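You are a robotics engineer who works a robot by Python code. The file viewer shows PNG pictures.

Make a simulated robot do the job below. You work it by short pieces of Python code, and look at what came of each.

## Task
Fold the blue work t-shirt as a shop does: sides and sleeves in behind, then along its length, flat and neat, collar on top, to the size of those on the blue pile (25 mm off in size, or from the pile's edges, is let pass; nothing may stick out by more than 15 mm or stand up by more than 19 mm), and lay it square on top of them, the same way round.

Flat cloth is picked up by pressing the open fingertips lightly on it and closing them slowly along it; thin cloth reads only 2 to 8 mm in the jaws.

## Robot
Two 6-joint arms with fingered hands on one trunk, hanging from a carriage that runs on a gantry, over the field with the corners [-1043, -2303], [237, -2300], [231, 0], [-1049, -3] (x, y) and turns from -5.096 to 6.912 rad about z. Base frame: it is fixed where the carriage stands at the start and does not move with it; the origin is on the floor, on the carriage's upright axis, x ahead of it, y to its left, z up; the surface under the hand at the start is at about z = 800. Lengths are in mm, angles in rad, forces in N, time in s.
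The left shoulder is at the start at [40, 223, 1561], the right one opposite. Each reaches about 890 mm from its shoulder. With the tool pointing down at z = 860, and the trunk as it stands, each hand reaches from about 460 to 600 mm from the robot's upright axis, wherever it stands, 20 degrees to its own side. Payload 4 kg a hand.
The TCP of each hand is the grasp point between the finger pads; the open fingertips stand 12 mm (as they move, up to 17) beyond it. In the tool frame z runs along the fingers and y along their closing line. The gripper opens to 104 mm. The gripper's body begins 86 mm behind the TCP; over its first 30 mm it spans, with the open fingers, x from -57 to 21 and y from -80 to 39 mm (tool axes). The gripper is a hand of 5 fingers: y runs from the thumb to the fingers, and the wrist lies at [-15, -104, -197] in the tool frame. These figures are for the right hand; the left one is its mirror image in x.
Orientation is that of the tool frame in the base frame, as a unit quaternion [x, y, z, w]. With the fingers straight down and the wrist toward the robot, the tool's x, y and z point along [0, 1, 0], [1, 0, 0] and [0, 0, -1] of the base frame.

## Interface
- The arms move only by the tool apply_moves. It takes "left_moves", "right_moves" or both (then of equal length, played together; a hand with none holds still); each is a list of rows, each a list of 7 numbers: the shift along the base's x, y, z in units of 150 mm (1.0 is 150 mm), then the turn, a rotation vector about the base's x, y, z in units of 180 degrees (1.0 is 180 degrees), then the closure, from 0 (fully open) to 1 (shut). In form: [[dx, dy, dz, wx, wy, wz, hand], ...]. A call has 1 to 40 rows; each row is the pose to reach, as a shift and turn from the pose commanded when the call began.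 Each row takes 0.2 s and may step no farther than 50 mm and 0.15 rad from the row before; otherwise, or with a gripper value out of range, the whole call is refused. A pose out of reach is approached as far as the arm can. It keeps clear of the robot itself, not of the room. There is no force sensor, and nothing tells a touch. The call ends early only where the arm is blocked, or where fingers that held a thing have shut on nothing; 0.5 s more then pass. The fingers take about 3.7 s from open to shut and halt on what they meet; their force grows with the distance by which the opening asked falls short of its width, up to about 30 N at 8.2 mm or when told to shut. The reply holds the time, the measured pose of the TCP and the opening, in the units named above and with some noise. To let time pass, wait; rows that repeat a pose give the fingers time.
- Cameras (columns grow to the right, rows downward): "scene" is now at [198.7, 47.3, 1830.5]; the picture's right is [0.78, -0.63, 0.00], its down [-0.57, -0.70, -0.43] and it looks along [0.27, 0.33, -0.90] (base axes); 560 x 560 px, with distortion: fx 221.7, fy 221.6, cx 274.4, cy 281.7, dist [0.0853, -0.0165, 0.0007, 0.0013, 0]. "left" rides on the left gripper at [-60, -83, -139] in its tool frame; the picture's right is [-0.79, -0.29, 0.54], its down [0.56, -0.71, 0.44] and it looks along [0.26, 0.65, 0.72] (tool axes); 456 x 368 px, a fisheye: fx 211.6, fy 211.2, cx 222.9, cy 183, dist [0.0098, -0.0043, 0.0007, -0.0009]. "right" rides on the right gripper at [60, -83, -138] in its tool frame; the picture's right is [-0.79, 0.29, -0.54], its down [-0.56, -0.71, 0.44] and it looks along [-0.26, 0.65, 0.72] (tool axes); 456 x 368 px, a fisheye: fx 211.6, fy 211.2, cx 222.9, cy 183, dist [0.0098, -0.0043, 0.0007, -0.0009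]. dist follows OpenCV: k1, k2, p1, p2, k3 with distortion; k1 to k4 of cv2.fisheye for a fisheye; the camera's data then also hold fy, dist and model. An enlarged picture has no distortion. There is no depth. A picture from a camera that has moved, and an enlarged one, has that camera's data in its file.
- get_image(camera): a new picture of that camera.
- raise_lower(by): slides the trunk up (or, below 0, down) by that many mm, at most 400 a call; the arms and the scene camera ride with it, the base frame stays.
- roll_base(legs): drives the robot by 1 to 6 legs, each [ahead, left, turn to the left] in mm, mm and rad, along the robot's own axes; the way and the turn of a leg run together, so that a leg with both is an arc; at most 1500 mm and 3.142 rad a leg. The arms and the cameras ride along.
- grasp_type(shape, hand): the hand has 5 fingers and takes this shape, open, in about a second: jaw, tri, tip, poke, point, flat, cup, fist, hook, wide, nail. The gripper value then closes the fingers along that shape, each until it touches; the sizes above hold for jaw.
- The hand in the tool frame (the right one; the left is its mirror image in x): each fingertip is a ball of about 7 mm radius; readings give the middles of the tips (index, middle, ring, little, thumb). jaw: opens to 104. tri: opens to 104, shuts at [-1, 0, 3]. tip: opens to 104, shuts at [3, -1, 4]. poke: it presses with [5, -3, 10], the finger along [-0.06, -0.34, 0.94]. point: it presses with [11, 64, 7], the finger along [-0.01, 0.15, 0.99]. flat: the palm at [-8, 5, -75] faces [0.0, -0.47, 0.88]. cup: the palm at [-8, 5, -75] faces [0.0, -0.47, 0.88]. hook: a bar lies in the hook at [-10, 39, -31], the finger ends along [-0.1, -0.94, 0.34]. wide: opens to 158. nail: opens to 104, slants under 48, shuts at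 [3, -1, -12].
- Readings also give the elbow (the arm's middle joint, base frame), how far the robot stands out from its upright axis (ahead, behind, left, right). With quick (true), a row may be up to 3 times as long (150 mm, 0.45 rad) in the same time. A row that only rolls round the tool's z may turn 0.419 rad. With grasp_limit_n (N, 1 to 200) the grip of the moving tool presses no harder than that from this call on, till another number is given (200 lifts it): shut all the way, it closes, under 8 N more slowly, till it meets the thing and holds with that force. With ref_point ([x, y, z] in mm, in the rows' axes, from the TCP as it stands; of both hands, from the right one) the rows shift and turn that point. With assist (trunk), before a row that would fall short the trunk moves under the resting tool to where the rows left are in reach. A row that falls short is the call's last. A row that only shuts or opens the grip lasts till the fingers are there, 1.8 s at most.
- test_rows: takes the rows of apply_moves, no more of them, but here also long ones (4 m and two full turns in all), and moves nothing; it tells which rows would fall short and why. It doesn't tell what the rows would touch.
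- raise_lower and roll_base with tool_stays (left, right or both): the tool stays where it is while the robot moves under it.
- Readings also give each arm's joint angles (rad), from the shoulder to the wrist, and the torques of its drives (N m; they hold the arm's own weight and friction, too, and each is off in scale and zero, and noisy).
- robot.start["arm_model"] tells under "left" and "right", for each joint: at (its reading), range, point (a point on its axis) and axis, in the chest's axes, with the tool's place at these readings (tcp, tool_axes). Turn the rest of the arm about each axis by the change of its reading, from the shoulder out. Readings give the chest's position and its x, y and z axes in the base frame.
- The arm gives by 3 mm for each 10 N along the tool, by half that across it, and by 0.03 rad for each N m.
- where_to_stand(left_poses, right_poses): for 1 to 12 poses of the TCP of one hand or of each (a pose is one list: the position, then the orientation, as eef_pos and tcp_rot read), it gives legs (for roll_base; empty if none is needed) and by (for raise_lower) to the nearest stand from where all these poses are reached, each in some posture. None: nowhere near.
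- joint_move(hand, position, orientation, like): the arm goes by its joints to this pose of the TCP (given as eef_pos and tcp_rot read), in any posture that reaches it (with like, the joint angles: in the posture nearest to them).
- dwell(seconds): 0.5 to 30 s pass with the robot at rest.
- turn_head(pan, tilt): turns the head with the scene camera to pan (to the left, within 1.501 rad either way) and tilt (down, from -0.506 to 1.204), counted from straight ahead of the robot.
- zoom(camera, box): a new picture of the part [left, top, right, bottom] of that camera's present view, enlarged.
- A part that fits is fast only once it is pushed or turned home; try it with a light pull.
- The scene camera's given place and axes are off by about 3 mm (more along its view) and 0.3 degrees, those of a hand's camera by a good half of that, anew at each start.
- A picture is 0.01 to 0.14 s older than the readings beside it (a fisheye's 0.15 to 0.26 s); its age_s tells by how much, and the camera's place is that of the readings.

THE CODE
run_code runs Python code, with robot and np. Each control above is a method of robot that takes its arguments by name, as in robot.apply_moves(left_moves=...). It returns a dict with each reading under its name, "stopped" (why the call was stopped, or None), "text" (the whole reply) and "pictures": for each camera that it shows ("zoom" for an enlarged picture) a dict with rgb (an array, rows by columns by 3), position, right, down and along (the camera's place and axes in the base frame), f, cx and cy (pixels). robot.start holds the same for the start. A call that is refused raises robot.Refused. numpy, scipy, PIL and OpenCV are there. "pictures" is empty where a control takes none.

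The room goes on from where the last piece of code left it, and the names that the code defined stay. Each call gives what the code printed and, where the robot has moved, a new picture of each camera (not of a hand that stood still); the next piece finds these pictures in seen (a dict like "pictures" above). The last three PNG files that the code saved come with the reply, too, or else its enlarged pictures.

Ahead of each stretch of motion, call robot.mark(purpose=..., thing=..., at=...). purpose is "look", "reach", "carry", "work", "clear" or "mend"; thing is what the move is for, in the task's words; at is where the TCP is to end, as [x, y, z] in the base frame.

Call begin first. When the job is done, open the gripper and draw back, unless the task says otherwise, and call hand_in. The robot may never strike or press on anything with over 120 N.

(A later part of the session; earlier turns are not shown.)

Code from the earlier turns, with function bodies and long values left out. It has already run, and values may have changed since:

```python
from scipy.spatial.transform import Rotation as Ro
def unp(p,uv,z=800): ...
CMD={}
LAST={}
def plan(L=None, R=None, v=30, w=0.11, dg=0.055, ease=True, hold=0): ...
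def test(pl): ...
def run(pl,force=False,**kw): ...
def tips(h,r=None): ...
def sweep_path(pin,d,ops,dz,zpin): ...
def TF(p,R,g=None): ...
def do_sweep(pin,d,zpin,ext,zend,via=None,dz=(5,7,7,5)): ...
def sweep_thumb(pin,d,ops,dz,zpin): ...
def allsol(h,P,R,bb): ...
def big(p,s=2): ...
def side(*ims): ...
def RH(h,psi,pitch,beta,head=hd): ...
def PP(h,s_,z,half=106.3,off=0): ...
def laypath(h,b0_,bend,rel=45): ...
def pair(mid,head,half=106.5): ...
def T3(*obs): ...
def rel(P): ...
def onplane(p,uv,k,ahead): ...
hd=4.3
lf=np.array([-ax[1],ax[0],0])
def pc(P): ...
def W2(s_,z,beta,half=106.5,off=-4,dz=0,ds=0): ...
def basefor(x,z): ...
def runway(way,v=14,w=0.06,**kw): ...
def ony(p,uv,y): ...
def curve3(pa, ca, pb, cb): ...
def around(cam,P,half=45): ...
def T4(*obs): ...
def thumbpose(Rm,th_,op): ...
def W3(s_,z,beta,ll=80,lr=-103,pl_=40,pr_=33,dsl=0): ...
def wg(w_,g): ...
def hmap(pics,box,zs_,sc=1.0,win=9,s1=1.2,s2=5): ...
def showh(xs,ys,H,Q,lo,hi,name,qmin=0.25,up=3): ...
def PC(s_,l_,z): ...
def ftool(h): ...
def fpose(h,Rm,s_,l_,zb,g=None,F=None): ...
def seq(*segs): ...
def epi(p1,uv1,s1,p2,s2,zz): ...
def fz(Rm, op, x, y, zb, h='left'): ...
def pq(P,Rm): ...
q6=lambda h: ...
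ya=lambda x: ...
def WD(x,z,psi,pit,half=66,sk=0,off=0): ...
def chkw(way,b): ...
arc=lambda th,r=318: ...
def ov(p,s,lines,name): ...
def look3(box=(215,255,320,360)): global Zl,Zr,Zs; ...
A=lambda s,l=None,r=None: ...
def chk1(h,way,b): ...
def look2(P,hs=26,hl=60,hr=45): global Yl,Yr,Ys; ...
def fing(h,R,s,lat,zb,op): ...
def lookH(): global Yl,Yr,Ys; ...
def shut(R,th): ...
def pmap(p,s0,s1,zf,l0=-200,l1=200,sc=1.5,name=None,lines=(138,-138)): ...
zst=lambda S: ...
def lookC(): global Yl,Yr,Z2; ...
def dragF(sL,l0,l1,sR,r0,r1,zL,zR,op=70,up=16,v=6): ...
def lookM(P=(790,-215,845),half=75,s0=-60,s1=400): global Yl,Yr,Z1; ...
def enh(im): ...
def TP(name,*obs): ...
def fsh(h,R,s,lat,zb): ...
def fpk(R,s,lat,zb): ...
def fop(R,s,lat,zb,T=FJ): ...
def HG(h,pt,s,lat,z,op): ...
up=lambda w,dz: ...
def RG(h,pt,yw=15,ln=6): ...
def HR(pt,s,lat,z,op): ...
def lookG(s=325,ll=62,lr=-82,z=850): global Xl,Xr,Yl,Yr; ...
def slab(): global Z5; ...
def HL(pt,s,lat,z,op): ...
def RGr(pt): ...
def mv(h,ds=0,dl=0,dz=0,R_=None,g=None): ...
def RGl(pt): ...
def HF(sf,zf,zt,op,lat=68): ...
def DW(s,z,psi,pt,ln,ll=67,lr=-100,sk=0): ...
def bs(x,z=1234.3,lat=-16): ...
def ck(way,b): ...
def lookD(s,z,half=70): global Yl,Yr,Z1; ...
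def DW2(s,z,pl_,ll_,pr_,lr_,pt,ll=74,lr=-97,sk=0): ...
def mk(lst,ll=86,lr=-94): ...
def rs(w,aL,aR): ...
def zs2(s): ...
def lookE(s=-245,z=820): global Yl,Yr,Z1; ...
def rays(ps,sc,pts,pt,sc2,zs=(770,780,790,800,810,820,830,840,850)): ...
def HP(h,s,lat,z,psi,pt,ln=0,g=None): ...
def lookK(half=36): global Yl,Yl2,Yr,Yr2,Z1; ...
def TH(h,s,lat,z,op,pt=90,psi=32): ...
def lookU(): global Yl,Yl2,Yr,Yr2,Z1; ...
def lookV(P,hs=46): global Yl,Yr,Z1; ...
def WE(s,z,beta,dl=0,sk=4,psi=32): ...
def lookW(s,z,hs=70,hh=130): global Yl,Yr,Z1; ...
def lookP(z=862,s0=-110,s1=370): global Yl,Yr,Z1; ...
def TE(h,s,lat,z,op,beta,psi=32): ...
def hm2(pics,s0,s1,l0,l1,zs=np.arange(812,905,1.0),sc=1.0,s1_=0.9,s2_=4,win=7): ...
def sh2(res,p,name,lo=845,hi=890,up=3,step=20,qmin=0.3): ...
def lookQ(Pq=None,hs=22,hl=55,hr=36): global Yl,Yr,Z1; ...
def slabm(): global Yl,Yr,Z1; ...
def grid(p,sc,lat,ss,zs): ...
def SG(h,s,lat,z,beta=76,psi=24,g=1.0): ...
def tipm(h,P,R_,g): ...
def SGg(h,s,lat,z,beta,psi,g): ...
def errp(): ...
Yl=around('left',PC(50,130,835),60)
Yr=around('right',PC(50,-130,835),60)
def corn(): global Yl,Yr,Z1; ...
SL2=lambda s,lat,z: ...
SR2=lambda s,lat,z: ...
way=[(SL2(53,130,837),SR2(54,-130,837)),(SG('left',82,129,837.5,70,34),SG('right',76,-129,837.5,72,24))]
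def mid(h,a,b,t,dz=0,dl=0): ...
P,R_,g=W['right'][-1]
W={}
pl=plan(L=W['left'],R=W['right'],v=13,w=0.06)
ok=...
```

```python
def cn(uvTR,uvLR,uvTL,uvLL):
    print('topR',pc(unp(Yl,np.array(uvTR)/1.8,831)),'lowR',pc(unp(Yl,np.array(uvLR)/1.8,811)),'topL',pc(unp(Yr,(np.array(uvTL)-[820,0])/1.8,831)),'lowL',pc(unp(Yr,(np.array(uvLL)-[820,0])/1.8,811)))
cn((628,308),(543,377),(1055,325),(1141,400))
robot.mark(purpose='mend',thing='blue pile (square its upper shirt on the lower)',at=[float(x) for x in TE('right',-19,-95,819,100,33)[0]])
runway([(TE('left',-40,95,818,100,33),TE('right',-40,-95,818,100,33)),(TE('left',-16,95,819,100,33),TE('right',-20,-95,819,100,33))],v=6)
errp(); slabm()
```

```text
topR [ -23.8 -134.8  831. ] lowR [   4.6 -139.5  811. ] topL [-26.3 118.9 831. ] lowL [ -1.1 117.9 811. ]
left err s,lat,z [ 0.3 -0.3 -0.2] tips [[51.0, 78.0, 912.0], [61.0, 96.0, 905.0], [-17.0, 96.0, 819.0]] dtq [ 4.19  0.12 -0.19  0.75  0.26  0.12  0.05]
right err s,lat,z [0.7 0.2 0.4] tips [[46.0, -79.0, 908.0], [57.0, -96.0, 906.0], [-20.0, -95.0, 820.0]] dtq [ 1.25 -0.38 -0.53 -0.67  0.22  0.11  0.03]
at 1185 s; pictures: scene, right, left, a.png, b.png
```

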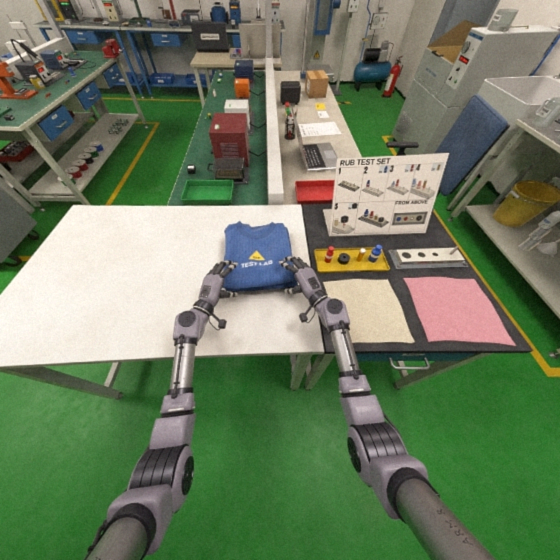

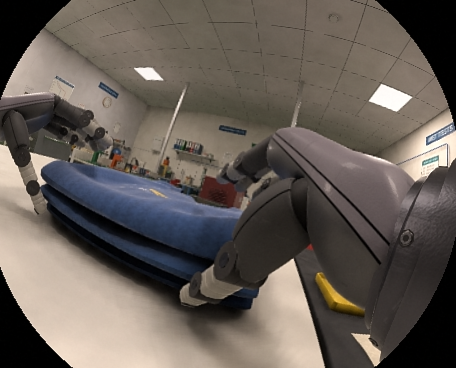

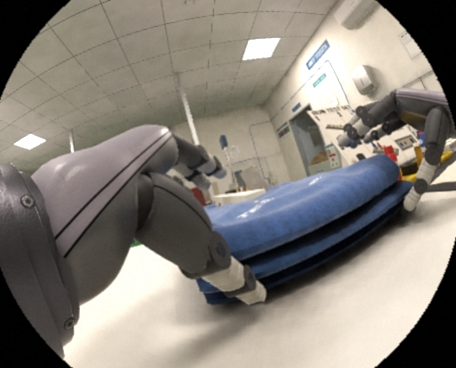

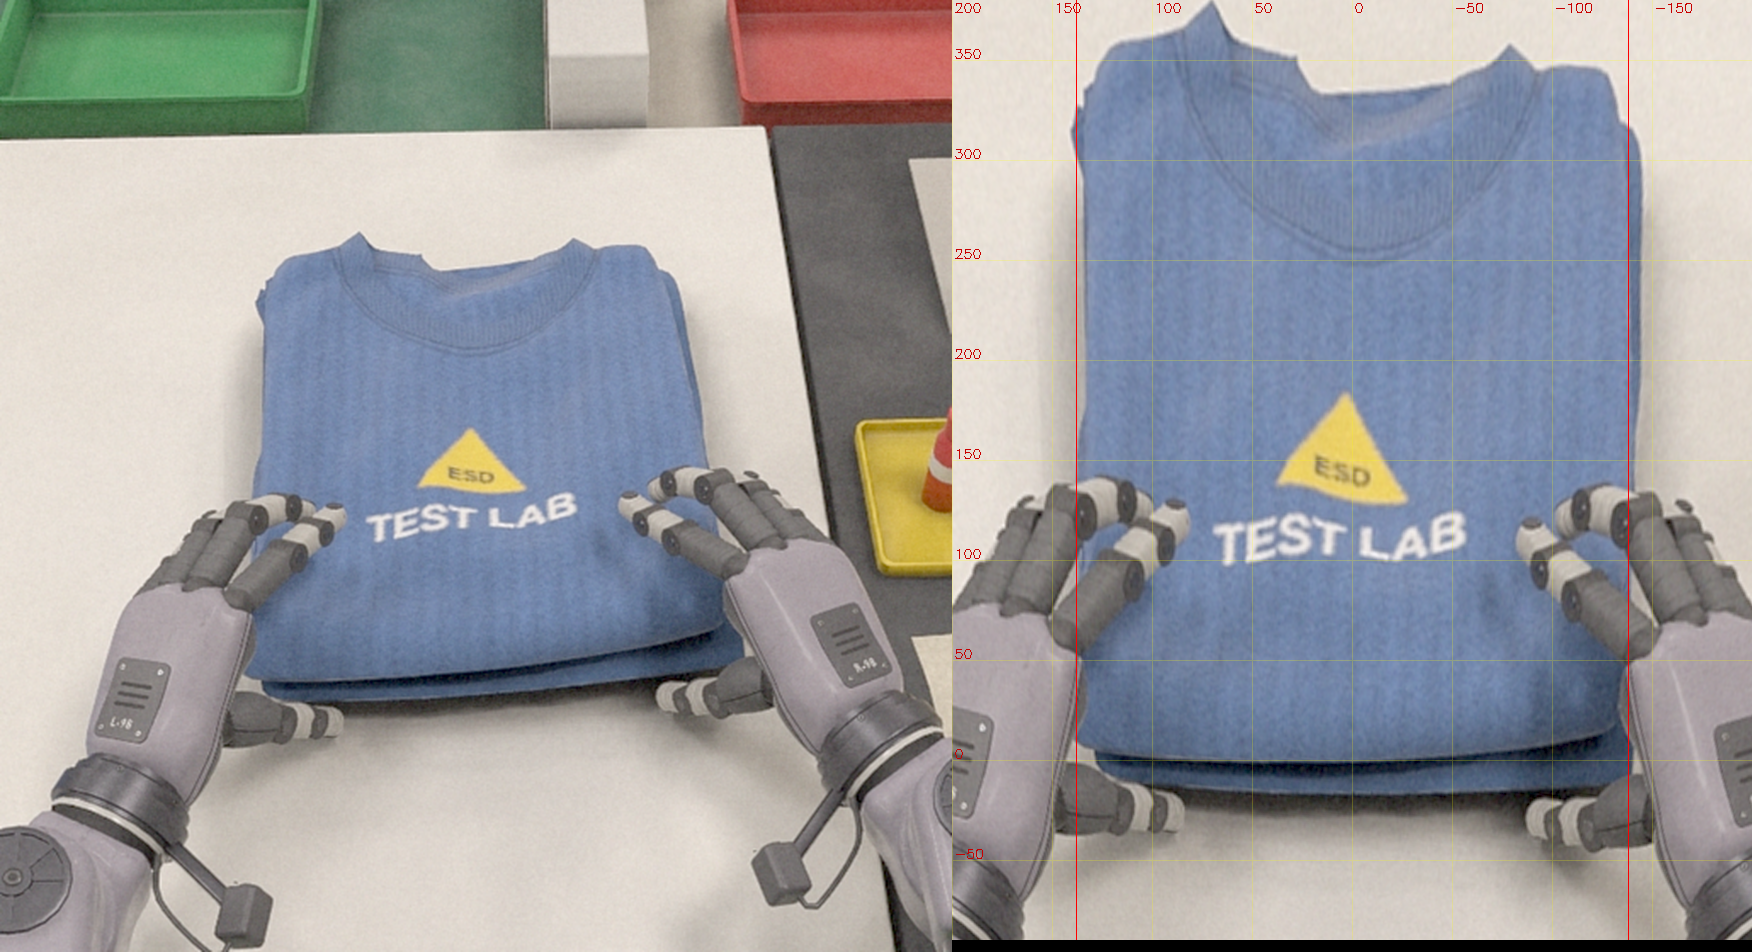

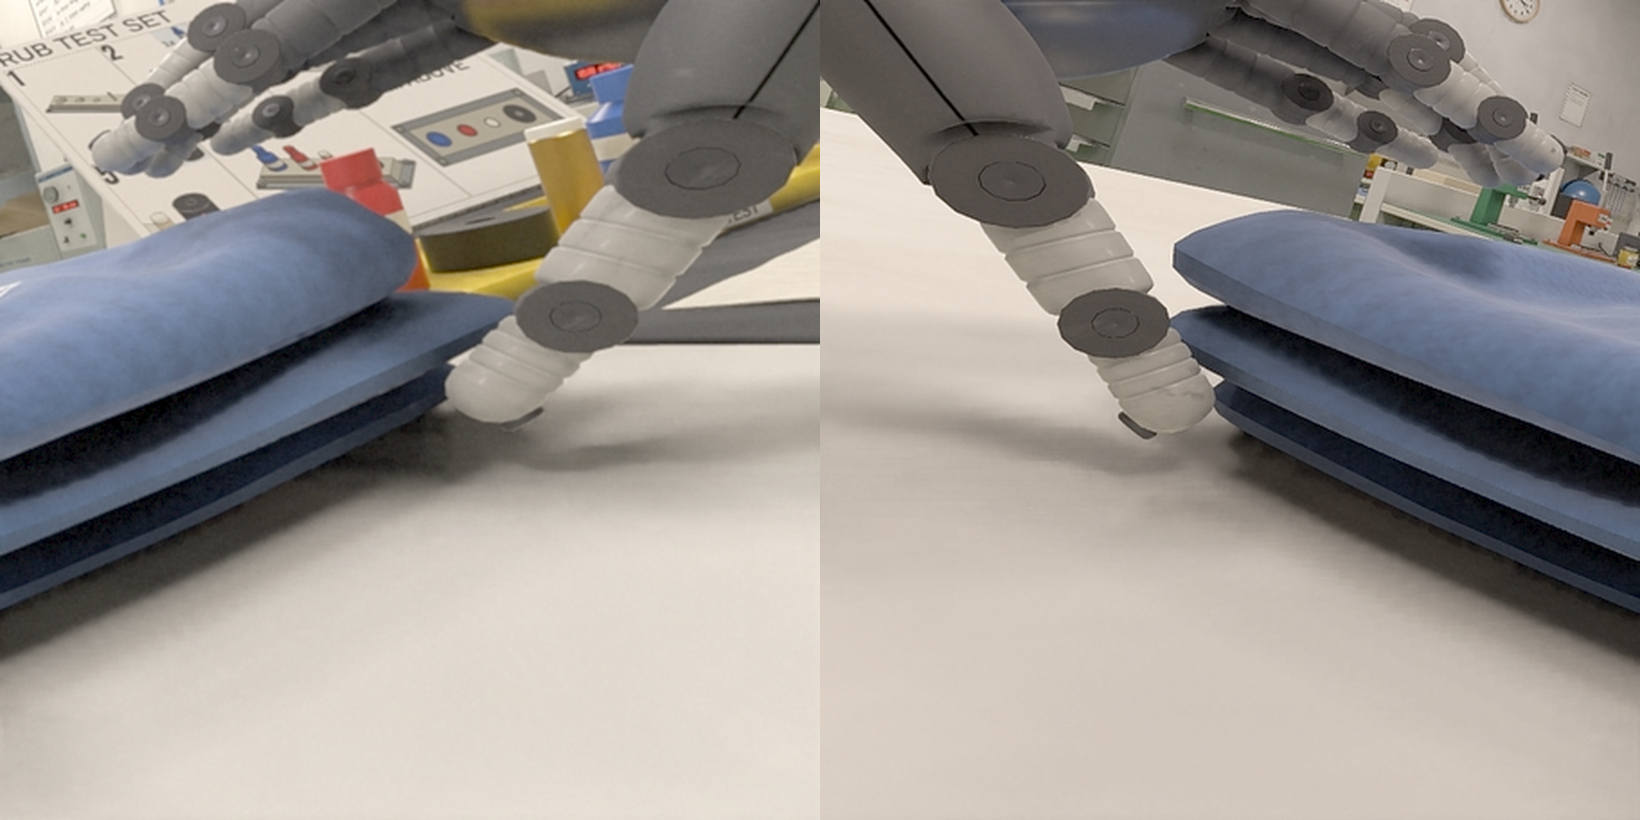

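```python
print('topL',pc(unp(Yr,(np.array((1170,322))-[820,0])/1.8,831)),'lowL',pc(unp(Yr,(np.array((1216,392))-[820,0])/1.8,811)))
A=around('right',PC(0,-137,820),32); Bq=around('left',PC(0,130,820),32)
side(big(Bq,1.8),big(A,1.8)).save('/tmp/b.png')
```

```text
topL [ -6.1 124.7 831. ] lowL [  7.5 120.9 811. ]
at 1185 s; pictures: b.png
```

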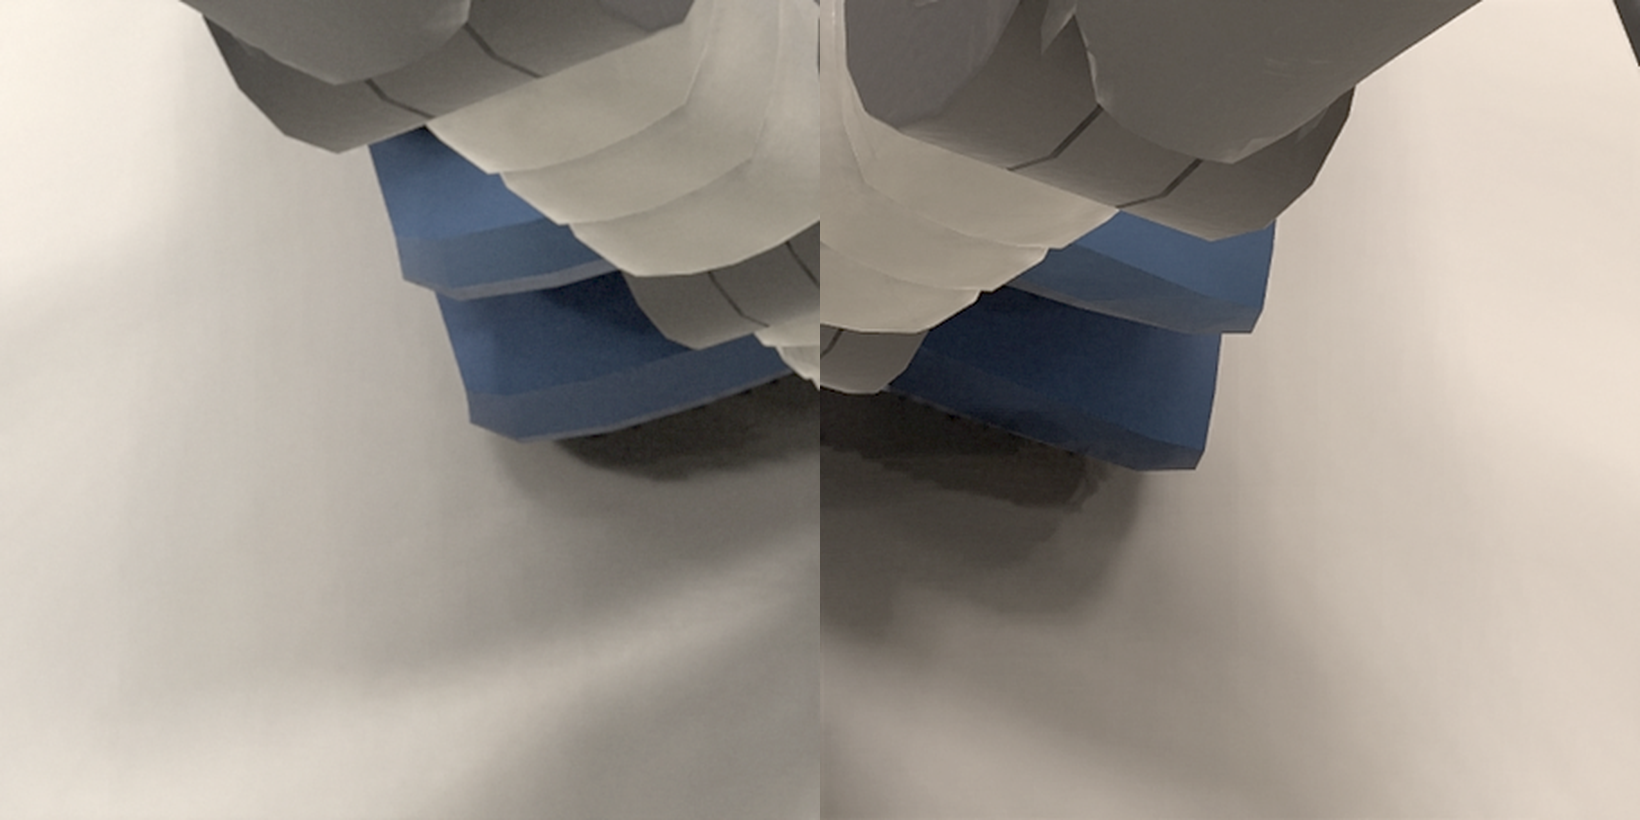

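```python
print('topR',pc(unp(A,(np.array((1260,300))-[820,0])/1.8,831)),'lowR',pc(unp(A,(np.array((1202,445))-[820,0])/1.8,811)))
print('topL',pc(unp(Bq,np.array((400,258))/1.8,831)),'lowL',pc(unp(Bq,np.array((470,405))/1.8,811)))
TP('topL',(Bq,(400,258),1.8),(Yr,(1170-820,322),1.8)); TP('lowL',(Bq,(470,405),1.8),(Yr,(1216-820,392),1.8));
```

```text
topR [ -11.5 -138.3  831. ] lowR [   5.3 -139.3  811. ]
topL [ -5.1 129.7 831. ] lowL [ 10.8 128.8 811. ]
topL base [591.4 -95.7 829.8] pile [ -2.9 129.9 829.8] e 1.4
lowL base [607.6 -95.4 808.9] pile [ 13.3 129.  808.9] e 5.5
at 1185 s; pictures: none, as the robot has not moved
```

```python
robot.mark(purpose='mend',thing='blue pile (square its upper shirt on the lower)',at=[float(x) for x in TE('right',-8,-95,819,100,33)[0]])
runway([(TE('left',-3,95,819,100,33),TE('right',-8,-95,819,100,33))],v=5)
errp()
A=around('right',PC(5,-137,820),36); Bq=around('left',PC(10,130,820),36)
side(big(Bq,1.8),big(A,1.8)).save('/tmp/b.png')
Z1=around('scene',PC(130,0,850),72)
side(big(Z1,1.7),pmap(Z1,-90,380,835,sc=2.0)).save('/tmp/a.png')
```

```text
left err s,lat,z [ 0.6 -0.4 -0.2] tips [[64.0, 78.0, 912.0], [74.0, 96.0, 905.0], [-2.0, 95.0, 819.0]] dtq [ 5.24 -0.03 -0.05  0.86  0.43  0.02  0.05]
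right err s,lat,z [ 0.3  0.1 -0. ] tips [[58.0, -80.0, 908.0], [68.0, -96.0, 906.0], [-8.0, -95.0, 820.0]] dtq [ 1.2   0.66 -0.92 -0.17  0.33 -0.12  0.02]
at 1187 s; pictures: scene, right, left, b.png, a.png
```

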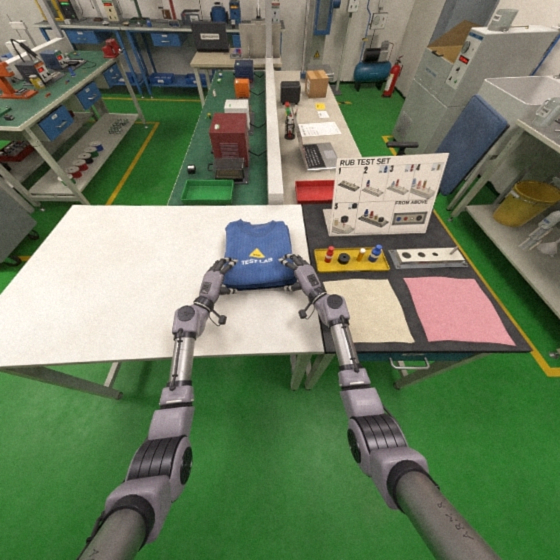

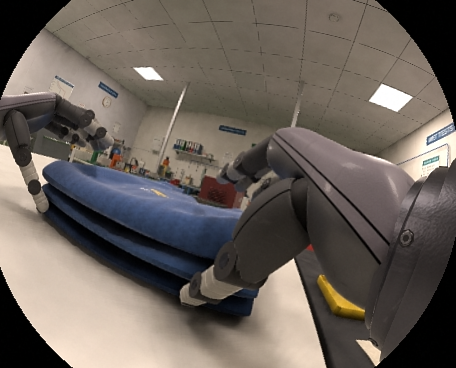

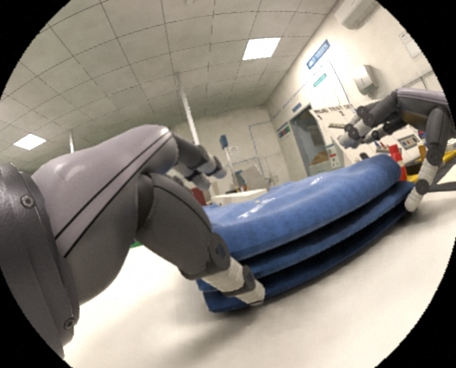

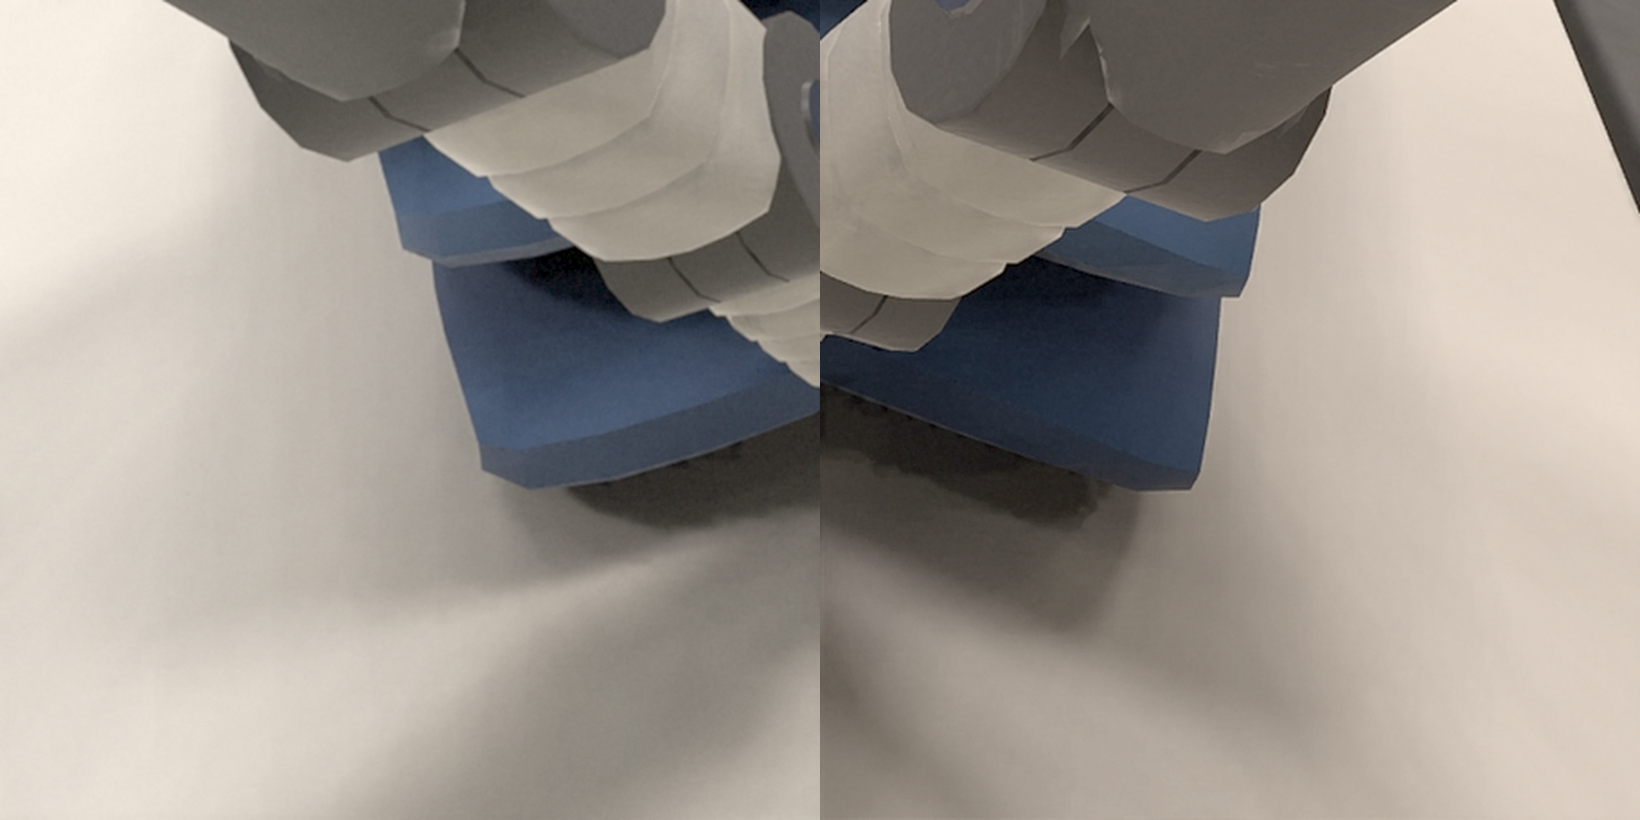

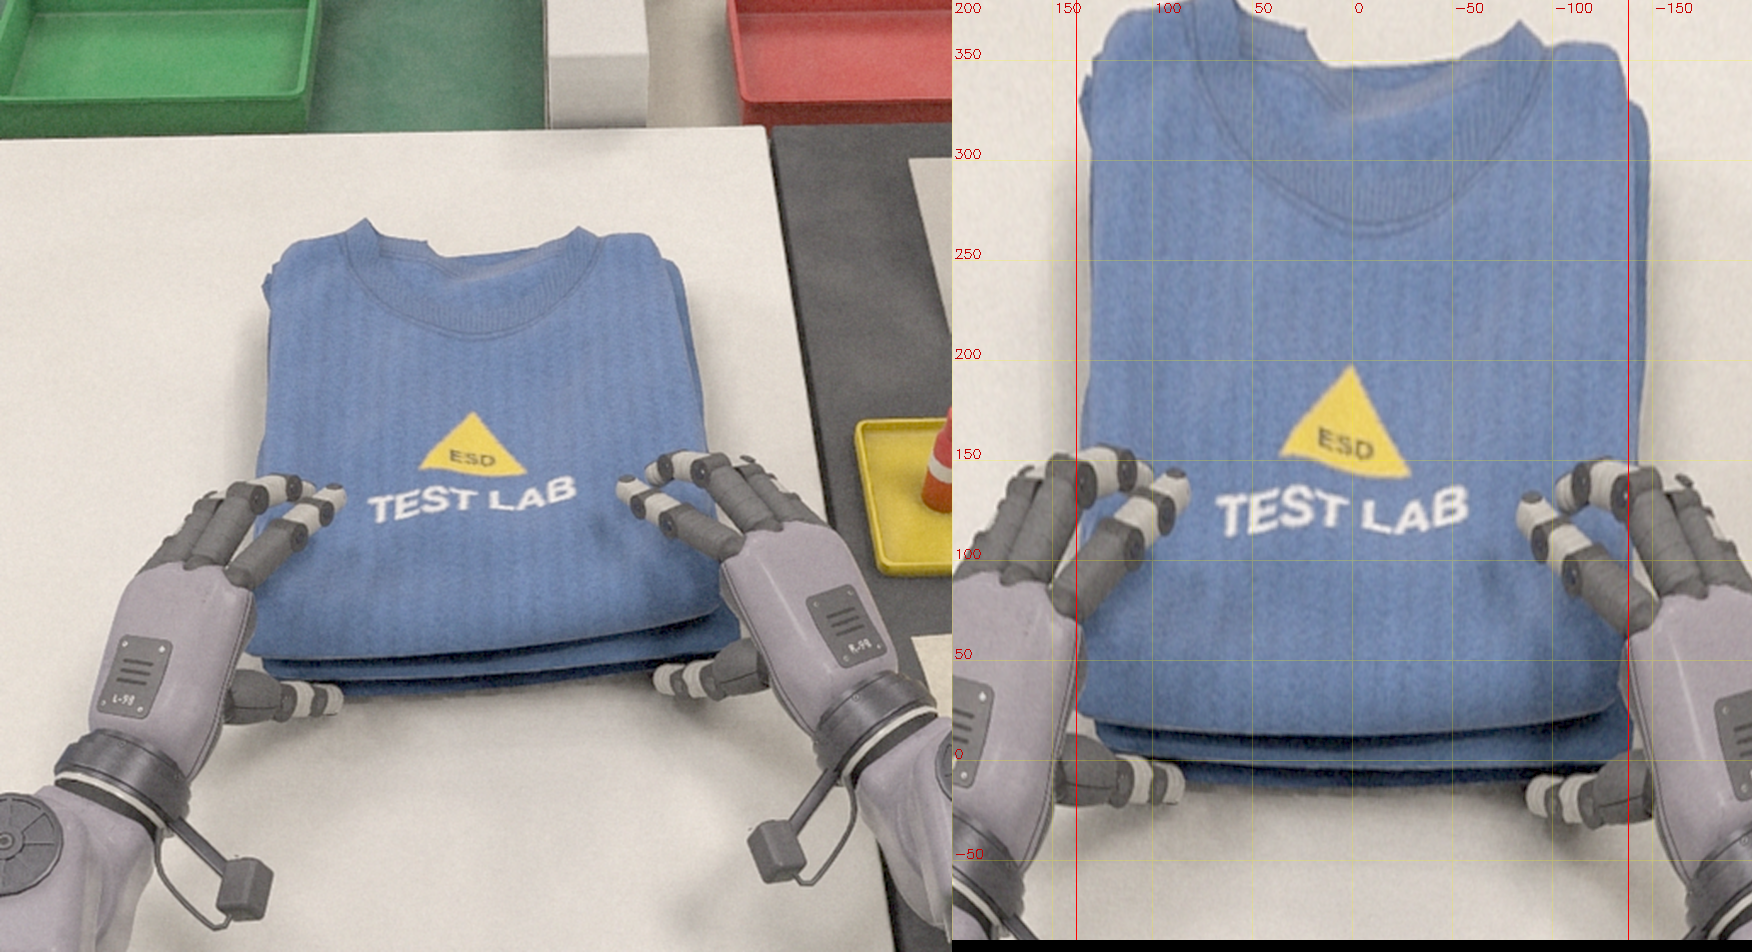

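```python
print('topR',pc(unp(A,(np.array((1247,266))-[820,0])/1.8,831)),'lowR',pc(unp(A,(np.array((1196,466))-[820,0])/1.8,811)))
print('topL',pc(unp(Bq,np.array((400,228))/1.8,831)),'lowL',pc(unp(Bq,np.array((480,450))/1.8,811)))
Yl=around('left',PC(90,-112,865),48); Yr=around('right',PC(90,120,865),48)
side(grid(Yl,1.8,-112,range(0,351,25),(860,870,880,890)),grid(Yr,1.8,122,range(0,351,25),(860,870,880,890))).save('/tmp/b.png')
print(pc(Yl['position']),pc(Yr['position']))
```

```text
topR [-2.000e-01 -1.381e+02  8.310e+02] lowR [   5.3 -139.4  811. ]
topL [ 11.3 130.  831. ] lowL [ 11.1 128.8 811. ]
[-137.6  119.3  894. ] [-141.6 -120.2  893.5]
at 1187 s; pictures: b.png
```

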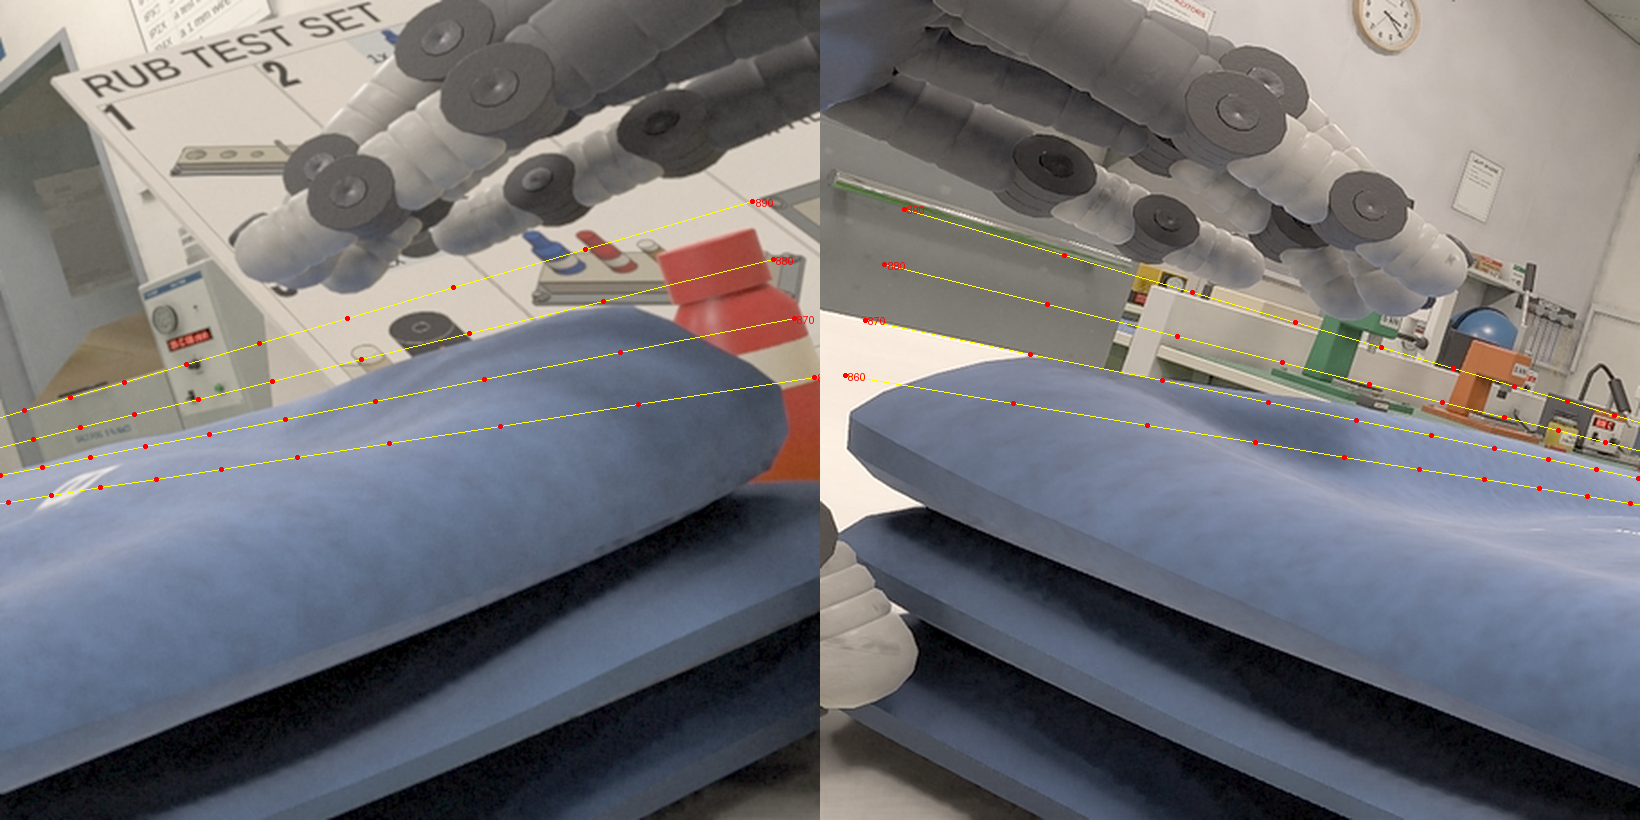

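```python
Rp=RH('right',6,84,66,hd)
a=TE('right',-40,-97,828,98,35)
b=fsh('right',Rp,28,-110,905)
way=[a,mid('right',a,b,0.35,34,0),mid('right',a,b,0.7,18,0),b,fsh('right',Rp,32,-110,885)]
pl=plan(R=way,v=12,w=0.06,dg=0.045); print(len(pl['right']),test(pl))
for i in range(0,len(pl['right']),2):
    print(i,[tuple(np.round(pc(t)).astype(int).tolist()) for t in tipm('right',*pl['right'][i])])
ck([((CMD['left']['P'],CMD['left']['R']),w) for w in way],bs(-93.7,lat=3))
```

```text
27 ["right hand would fall short: row 18, 19, 20, 21, 22, 23, 24, 25, 26, 27 (row 18: the arm would meet the robot's body; short by 3.0 mm and 0.07 rad; another posture of the arm reaches the last pose; with assist the robot looks for a place from which the rows are in reach)"]
0 [(52, -80, 912), (62, -97, 906), (69, -117, 903), (66, -146, 902), (-15, -96, 820)]
2 [(30, -81, 915), (40, -98, 909), (46, -118, 906), (43, -148, 905), (-38, -97, 826)]
4 [(29, -82, 929), (39, -100, 923), (44, -119, 919), (41, -148, 920), (-38, -98, 850)]
6 [(31, -83, 939), (39, -100, 933), (44, -120, 930), (41, -148, 932), (-34, -99, 871)]
8 [(32, -84, 945), (40, -101, 940), (44, -120, 938), (40, -148, 941), (-30, -99, 887)]
10 [(33, -85, 945), (40, -102, 940), (43, -121, 938), (39, -148, 943), (-25, -99, 896)]
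12 [(34, -86, 940), (39, -103, 936), (42, -122, 935), (38, -148, 940), (-20, -99, 900)]
14 [(34, -88, 936), (38, -105, 932), (41, -123, 931), (37, -148, 938), (-15, -99, 903)]
16 [(34, -89, 932), (37, -106, 928), (39, -124, 928), (36, -148, 936), (-9, -99, 906)]
18 [(33, -90, 928), (36, -107, 924), (37, -125, 925), (34, -147, 933), (-3, -100, 909)]
20 [(31, -92, 924), (33, -108, 921), (34, -125, 923), (31, -147, 931), (2, -100, 911)]
22 [(29, -93, 920), (30, -109, 918), (31, -126, 920), (29, -147, 929), (8, -100, 912)]
24 [(30, -94, 912), (31, -110, 910), (32, -126, 913), (30, -146, 923), (16, -100, 908)]
26 [(34, -94, 894), (34, -110, 893), (35, -126, 896), (33, -146, 905), (19, -100, 890)]
left (31,866) e0 q1 0.48 q2 -0.04 q4 1.20 q6 -0.46 | (31,866) e0 q1 0.48 q2 -0.04 q4 1.20 q6 -0.46 | (31,866) e0 q1 0.48 q2 -0.04 q4 1.20 q6 -0.46 | (31,866) e0 q1 0.48 q2 -0.04 q4 1.20 q6 -0.46 | (31,866) e0 q1 0.48 q2 -0.04 q4 1.20 q6 -0.46
right (-5,873) e0 q1 0.36 q2 -0.06 q4 1.42 q6 -0.50 | (4,922) e0 q1 0.43 q2 -0.21 q4 1.53 q6 -0.70 | (14,921) e0 q1 0.53 q2 -0.28 q4 1.43 q6 -0.85 | (22,916) e0 q1 0.64 q2 -0.32 q4 1.28 q6 -0.96 | (26,896) e0 q1 0.63 q2 -0.31 q4 1.22 q6 -0.90
at 1187 s; pictures: scene
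```

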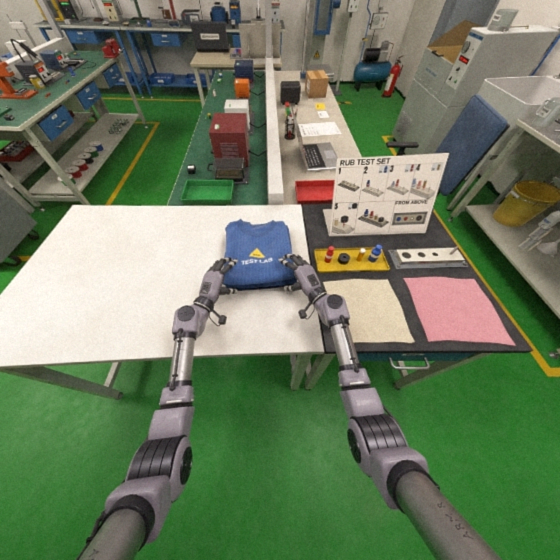

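```python
Rp=RH('right',20,84,66,hd)
a=TE('right',-40,-97,828,98,35)
b=fsh('right',Rp,28,-103,903)
way=[a,mid('right',a,b,0.4,30,0),mid('right',a,b,0.75,14,0),b,fsh('right',Rp,32,-103,884)]
pl=plan(R=way,v=12,w=0.06,dg=0.045,hold=1); t=test(pl); print(len(pl['right']),t)
if 'every' in t[0]:
    robot.mark(purpose='work',thing='blue work t-shirt (pat the right fold corner flat)',at=[float(x) for x in fsh('right',Rp,32,-103,862)[0]])
    run(pl); T0={h:np.array(LAST[h+'_joint torques']) for h in('left','right')}; errp()
    print(np.round([pc(t) for t in tips('right')]))
    Yl=around('left',PC(60,-112,865),48); Yr=around('right',PC(40,-110,870),60)
    side(grid(Yl,1.8,-112,range(0,351,25),(860,870,880,890)),big(Yr,1.8)).save('/tmp/b.png')
```

```text
28 ['every row is in reach']
left err s,lat,z [ 0.5 -0.1 -0.1] tips [[64.0, 79.0, 912.0], [74.0, 97.0, 905.0], [-2.0, 95.0, 822.0]] dtq [0. 0. 0. 0. 0. 0. 0.]
right err s,lat,z [ 0.4 -0.1 -0. ] tips [[30.0, -88.0, 901.0], [32.0, -103.0, 896.0], [24.0, -95.0, 898.0]] dtq [0. 0. 0. 0. 0. 0. 0.]
[[  30.  -88.  901.]
 [  32. -103.  896.]
 [  34. -120.  894.]
 [  33. -140.  899.]
 [  24.  -95.  898.]]
at 1193 s; pictures: scene, right, left, b.png
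```

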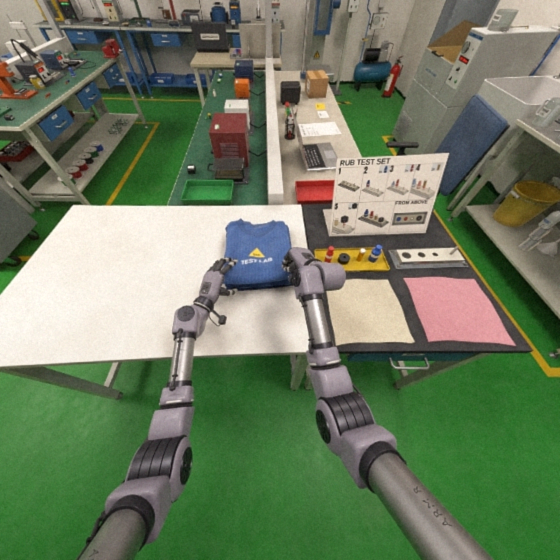

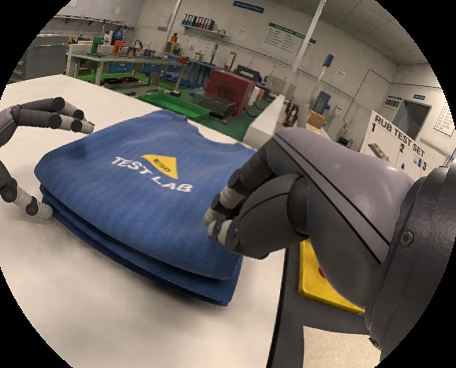

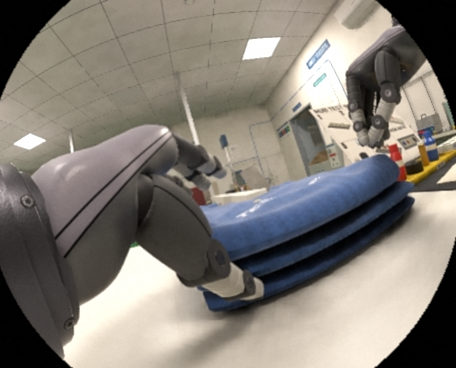

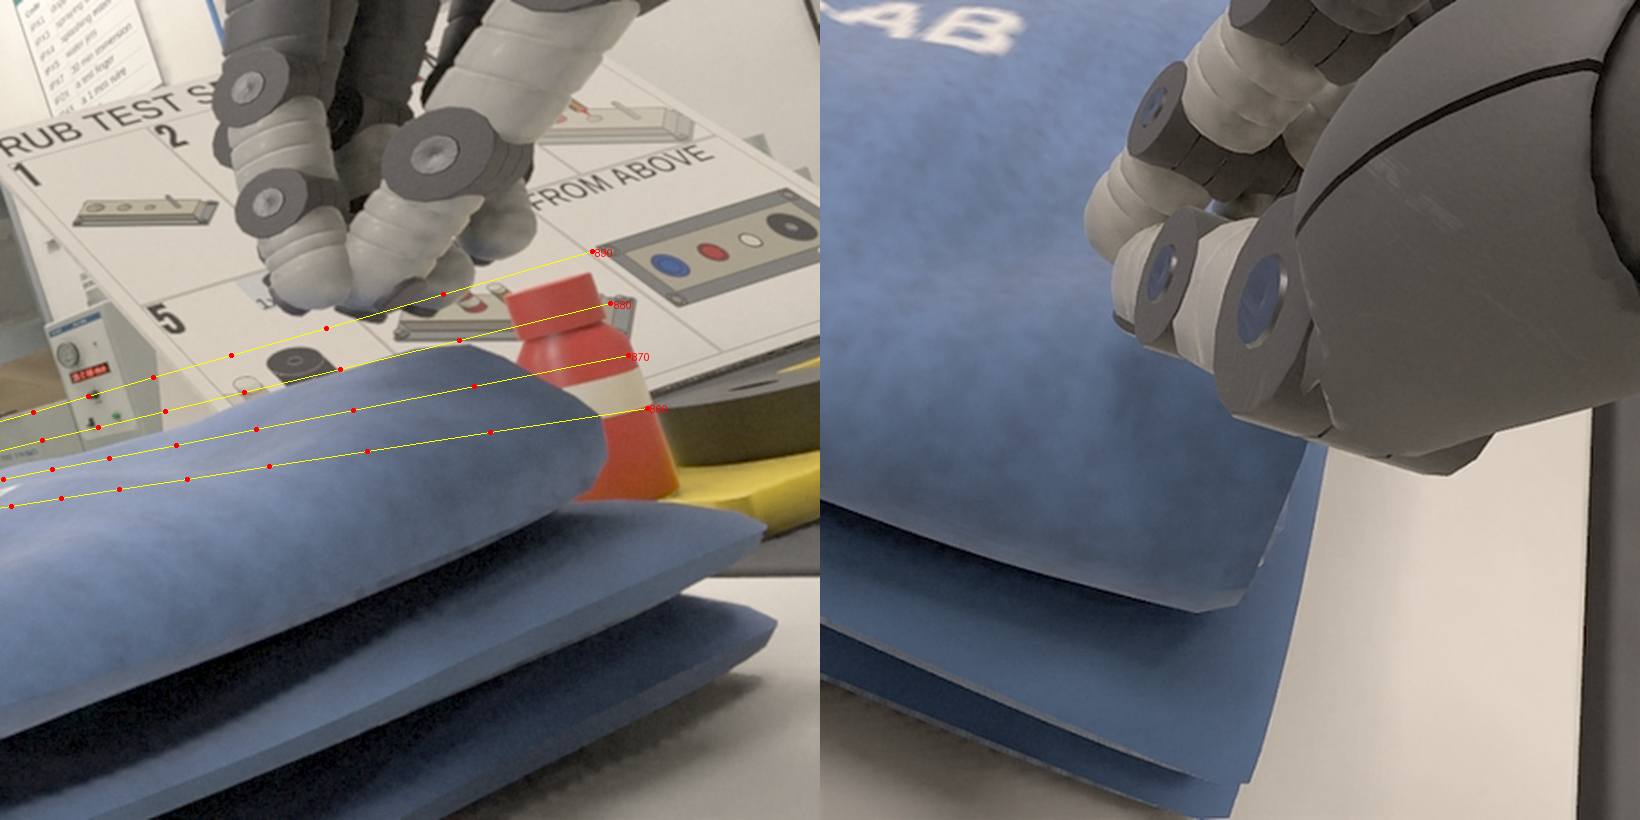

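```python
def sideR(s=60,half=48):
    global Yl,Yr
    Yl=around('left',PC(s,-112,865),half); Yr=around('right',PC(s-20,-110,865),60)
    side(grid(Yl,1.8,-112,range(0,351,25),(860,870,880,890)),big(Yr,1.8)).save('/tmp/b.png')
run(plan(R=[fsh('right',Rp,33,-103,856)],v=6,hold=2)); errp(); sideR()
```

```text
left err s,lat,z [ 0.5 -0.1 -0.1] tips [[64.0, 79.0, 912.0], [74.0, 97.0, 905.0], [-1.0, 95.0, 822.0]] dtq [-0.22  0.1   0.06  0.17  0.09  0.09 -0.04]
right err s,lat,z [0.7 0.3 0.4] tips [[31.0, -88.0, 873.0], [34.0, -102.0, 868.0], [28.0, -97.0, 872.0]] dtq [ 0.16  0.38 -0.06 -0.33 -0.03  0.09  0.14]
at 1197 s; pictures: scene, right, b.png
```

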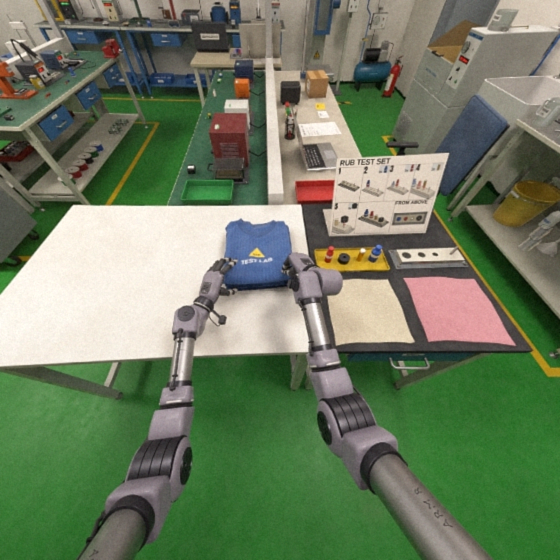

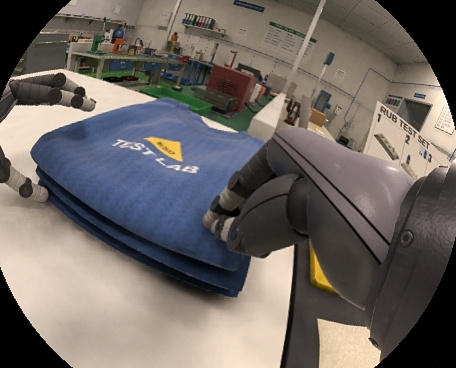

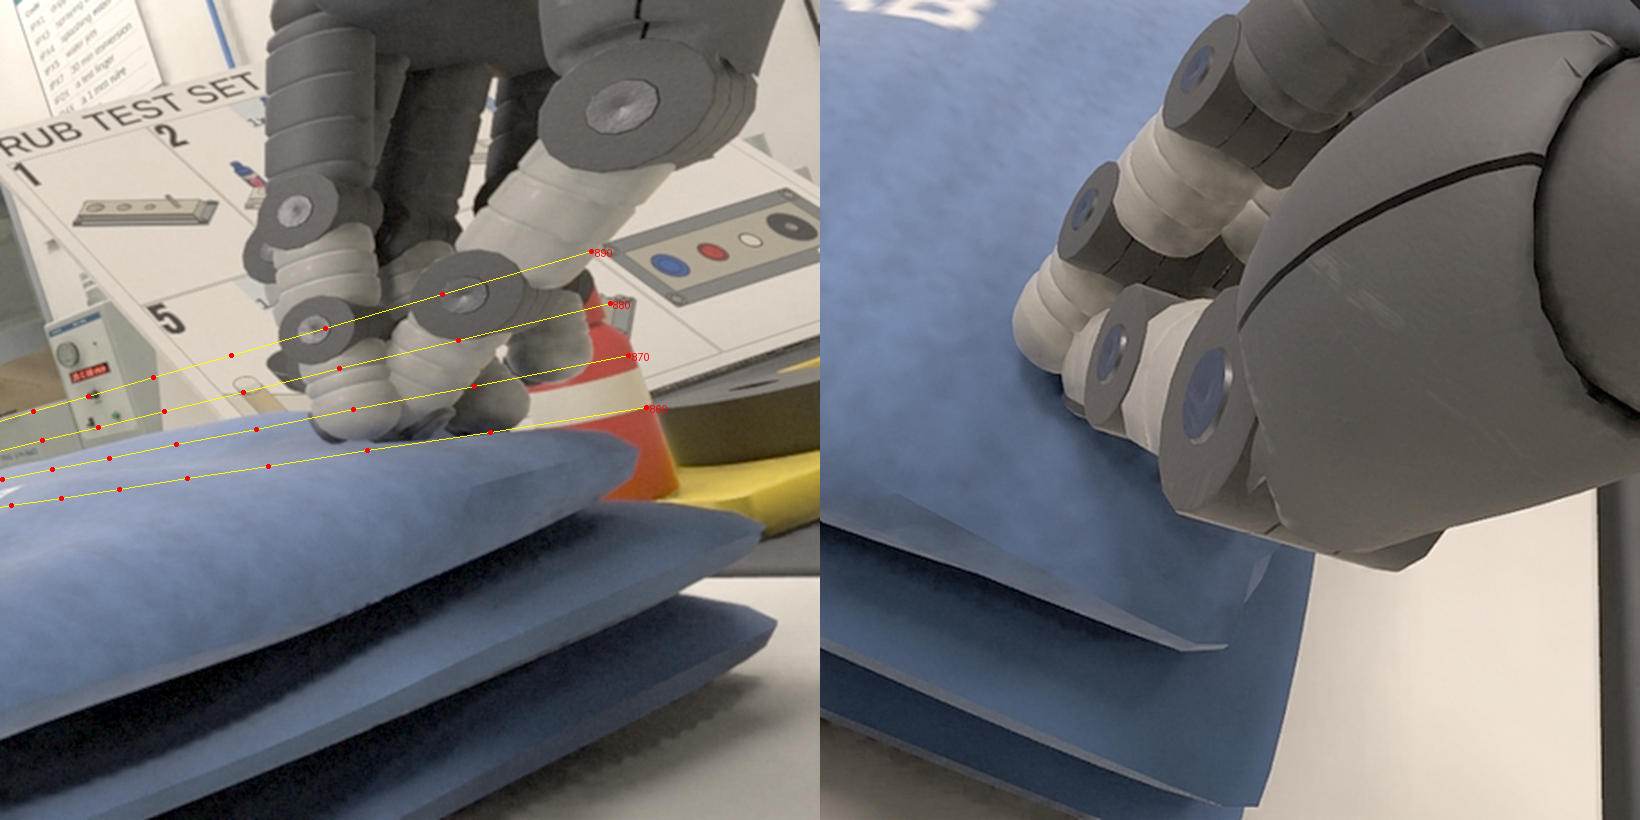

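```python
run(plan(R=[fsh('right',Rp,33,-103,845)],v=4,hold=3)); errp(); sideR()
```

```text
left err s,lat,z [ 1.  -0.4  0.2] tips [[64.0, 78.0, 912.0], [74.0, 96.0, 906.0], [-1.0, 94.0, 822.0]] dtq [-0.6  -0.02  0.   -0.01 -0.07  0.01 -0.08]
right err s,lat,z [1.  0.2 1.1] tips [[31.0, -88.0, 863.0], [34.0, -102.0, 857.0], [29.0, -96.0, 862.0]] dtq [-0.5   0.82 -0.11 -1.06  0.22 -0.52  0.18]
at 1200 s; pictures: scene, right, b.png
```

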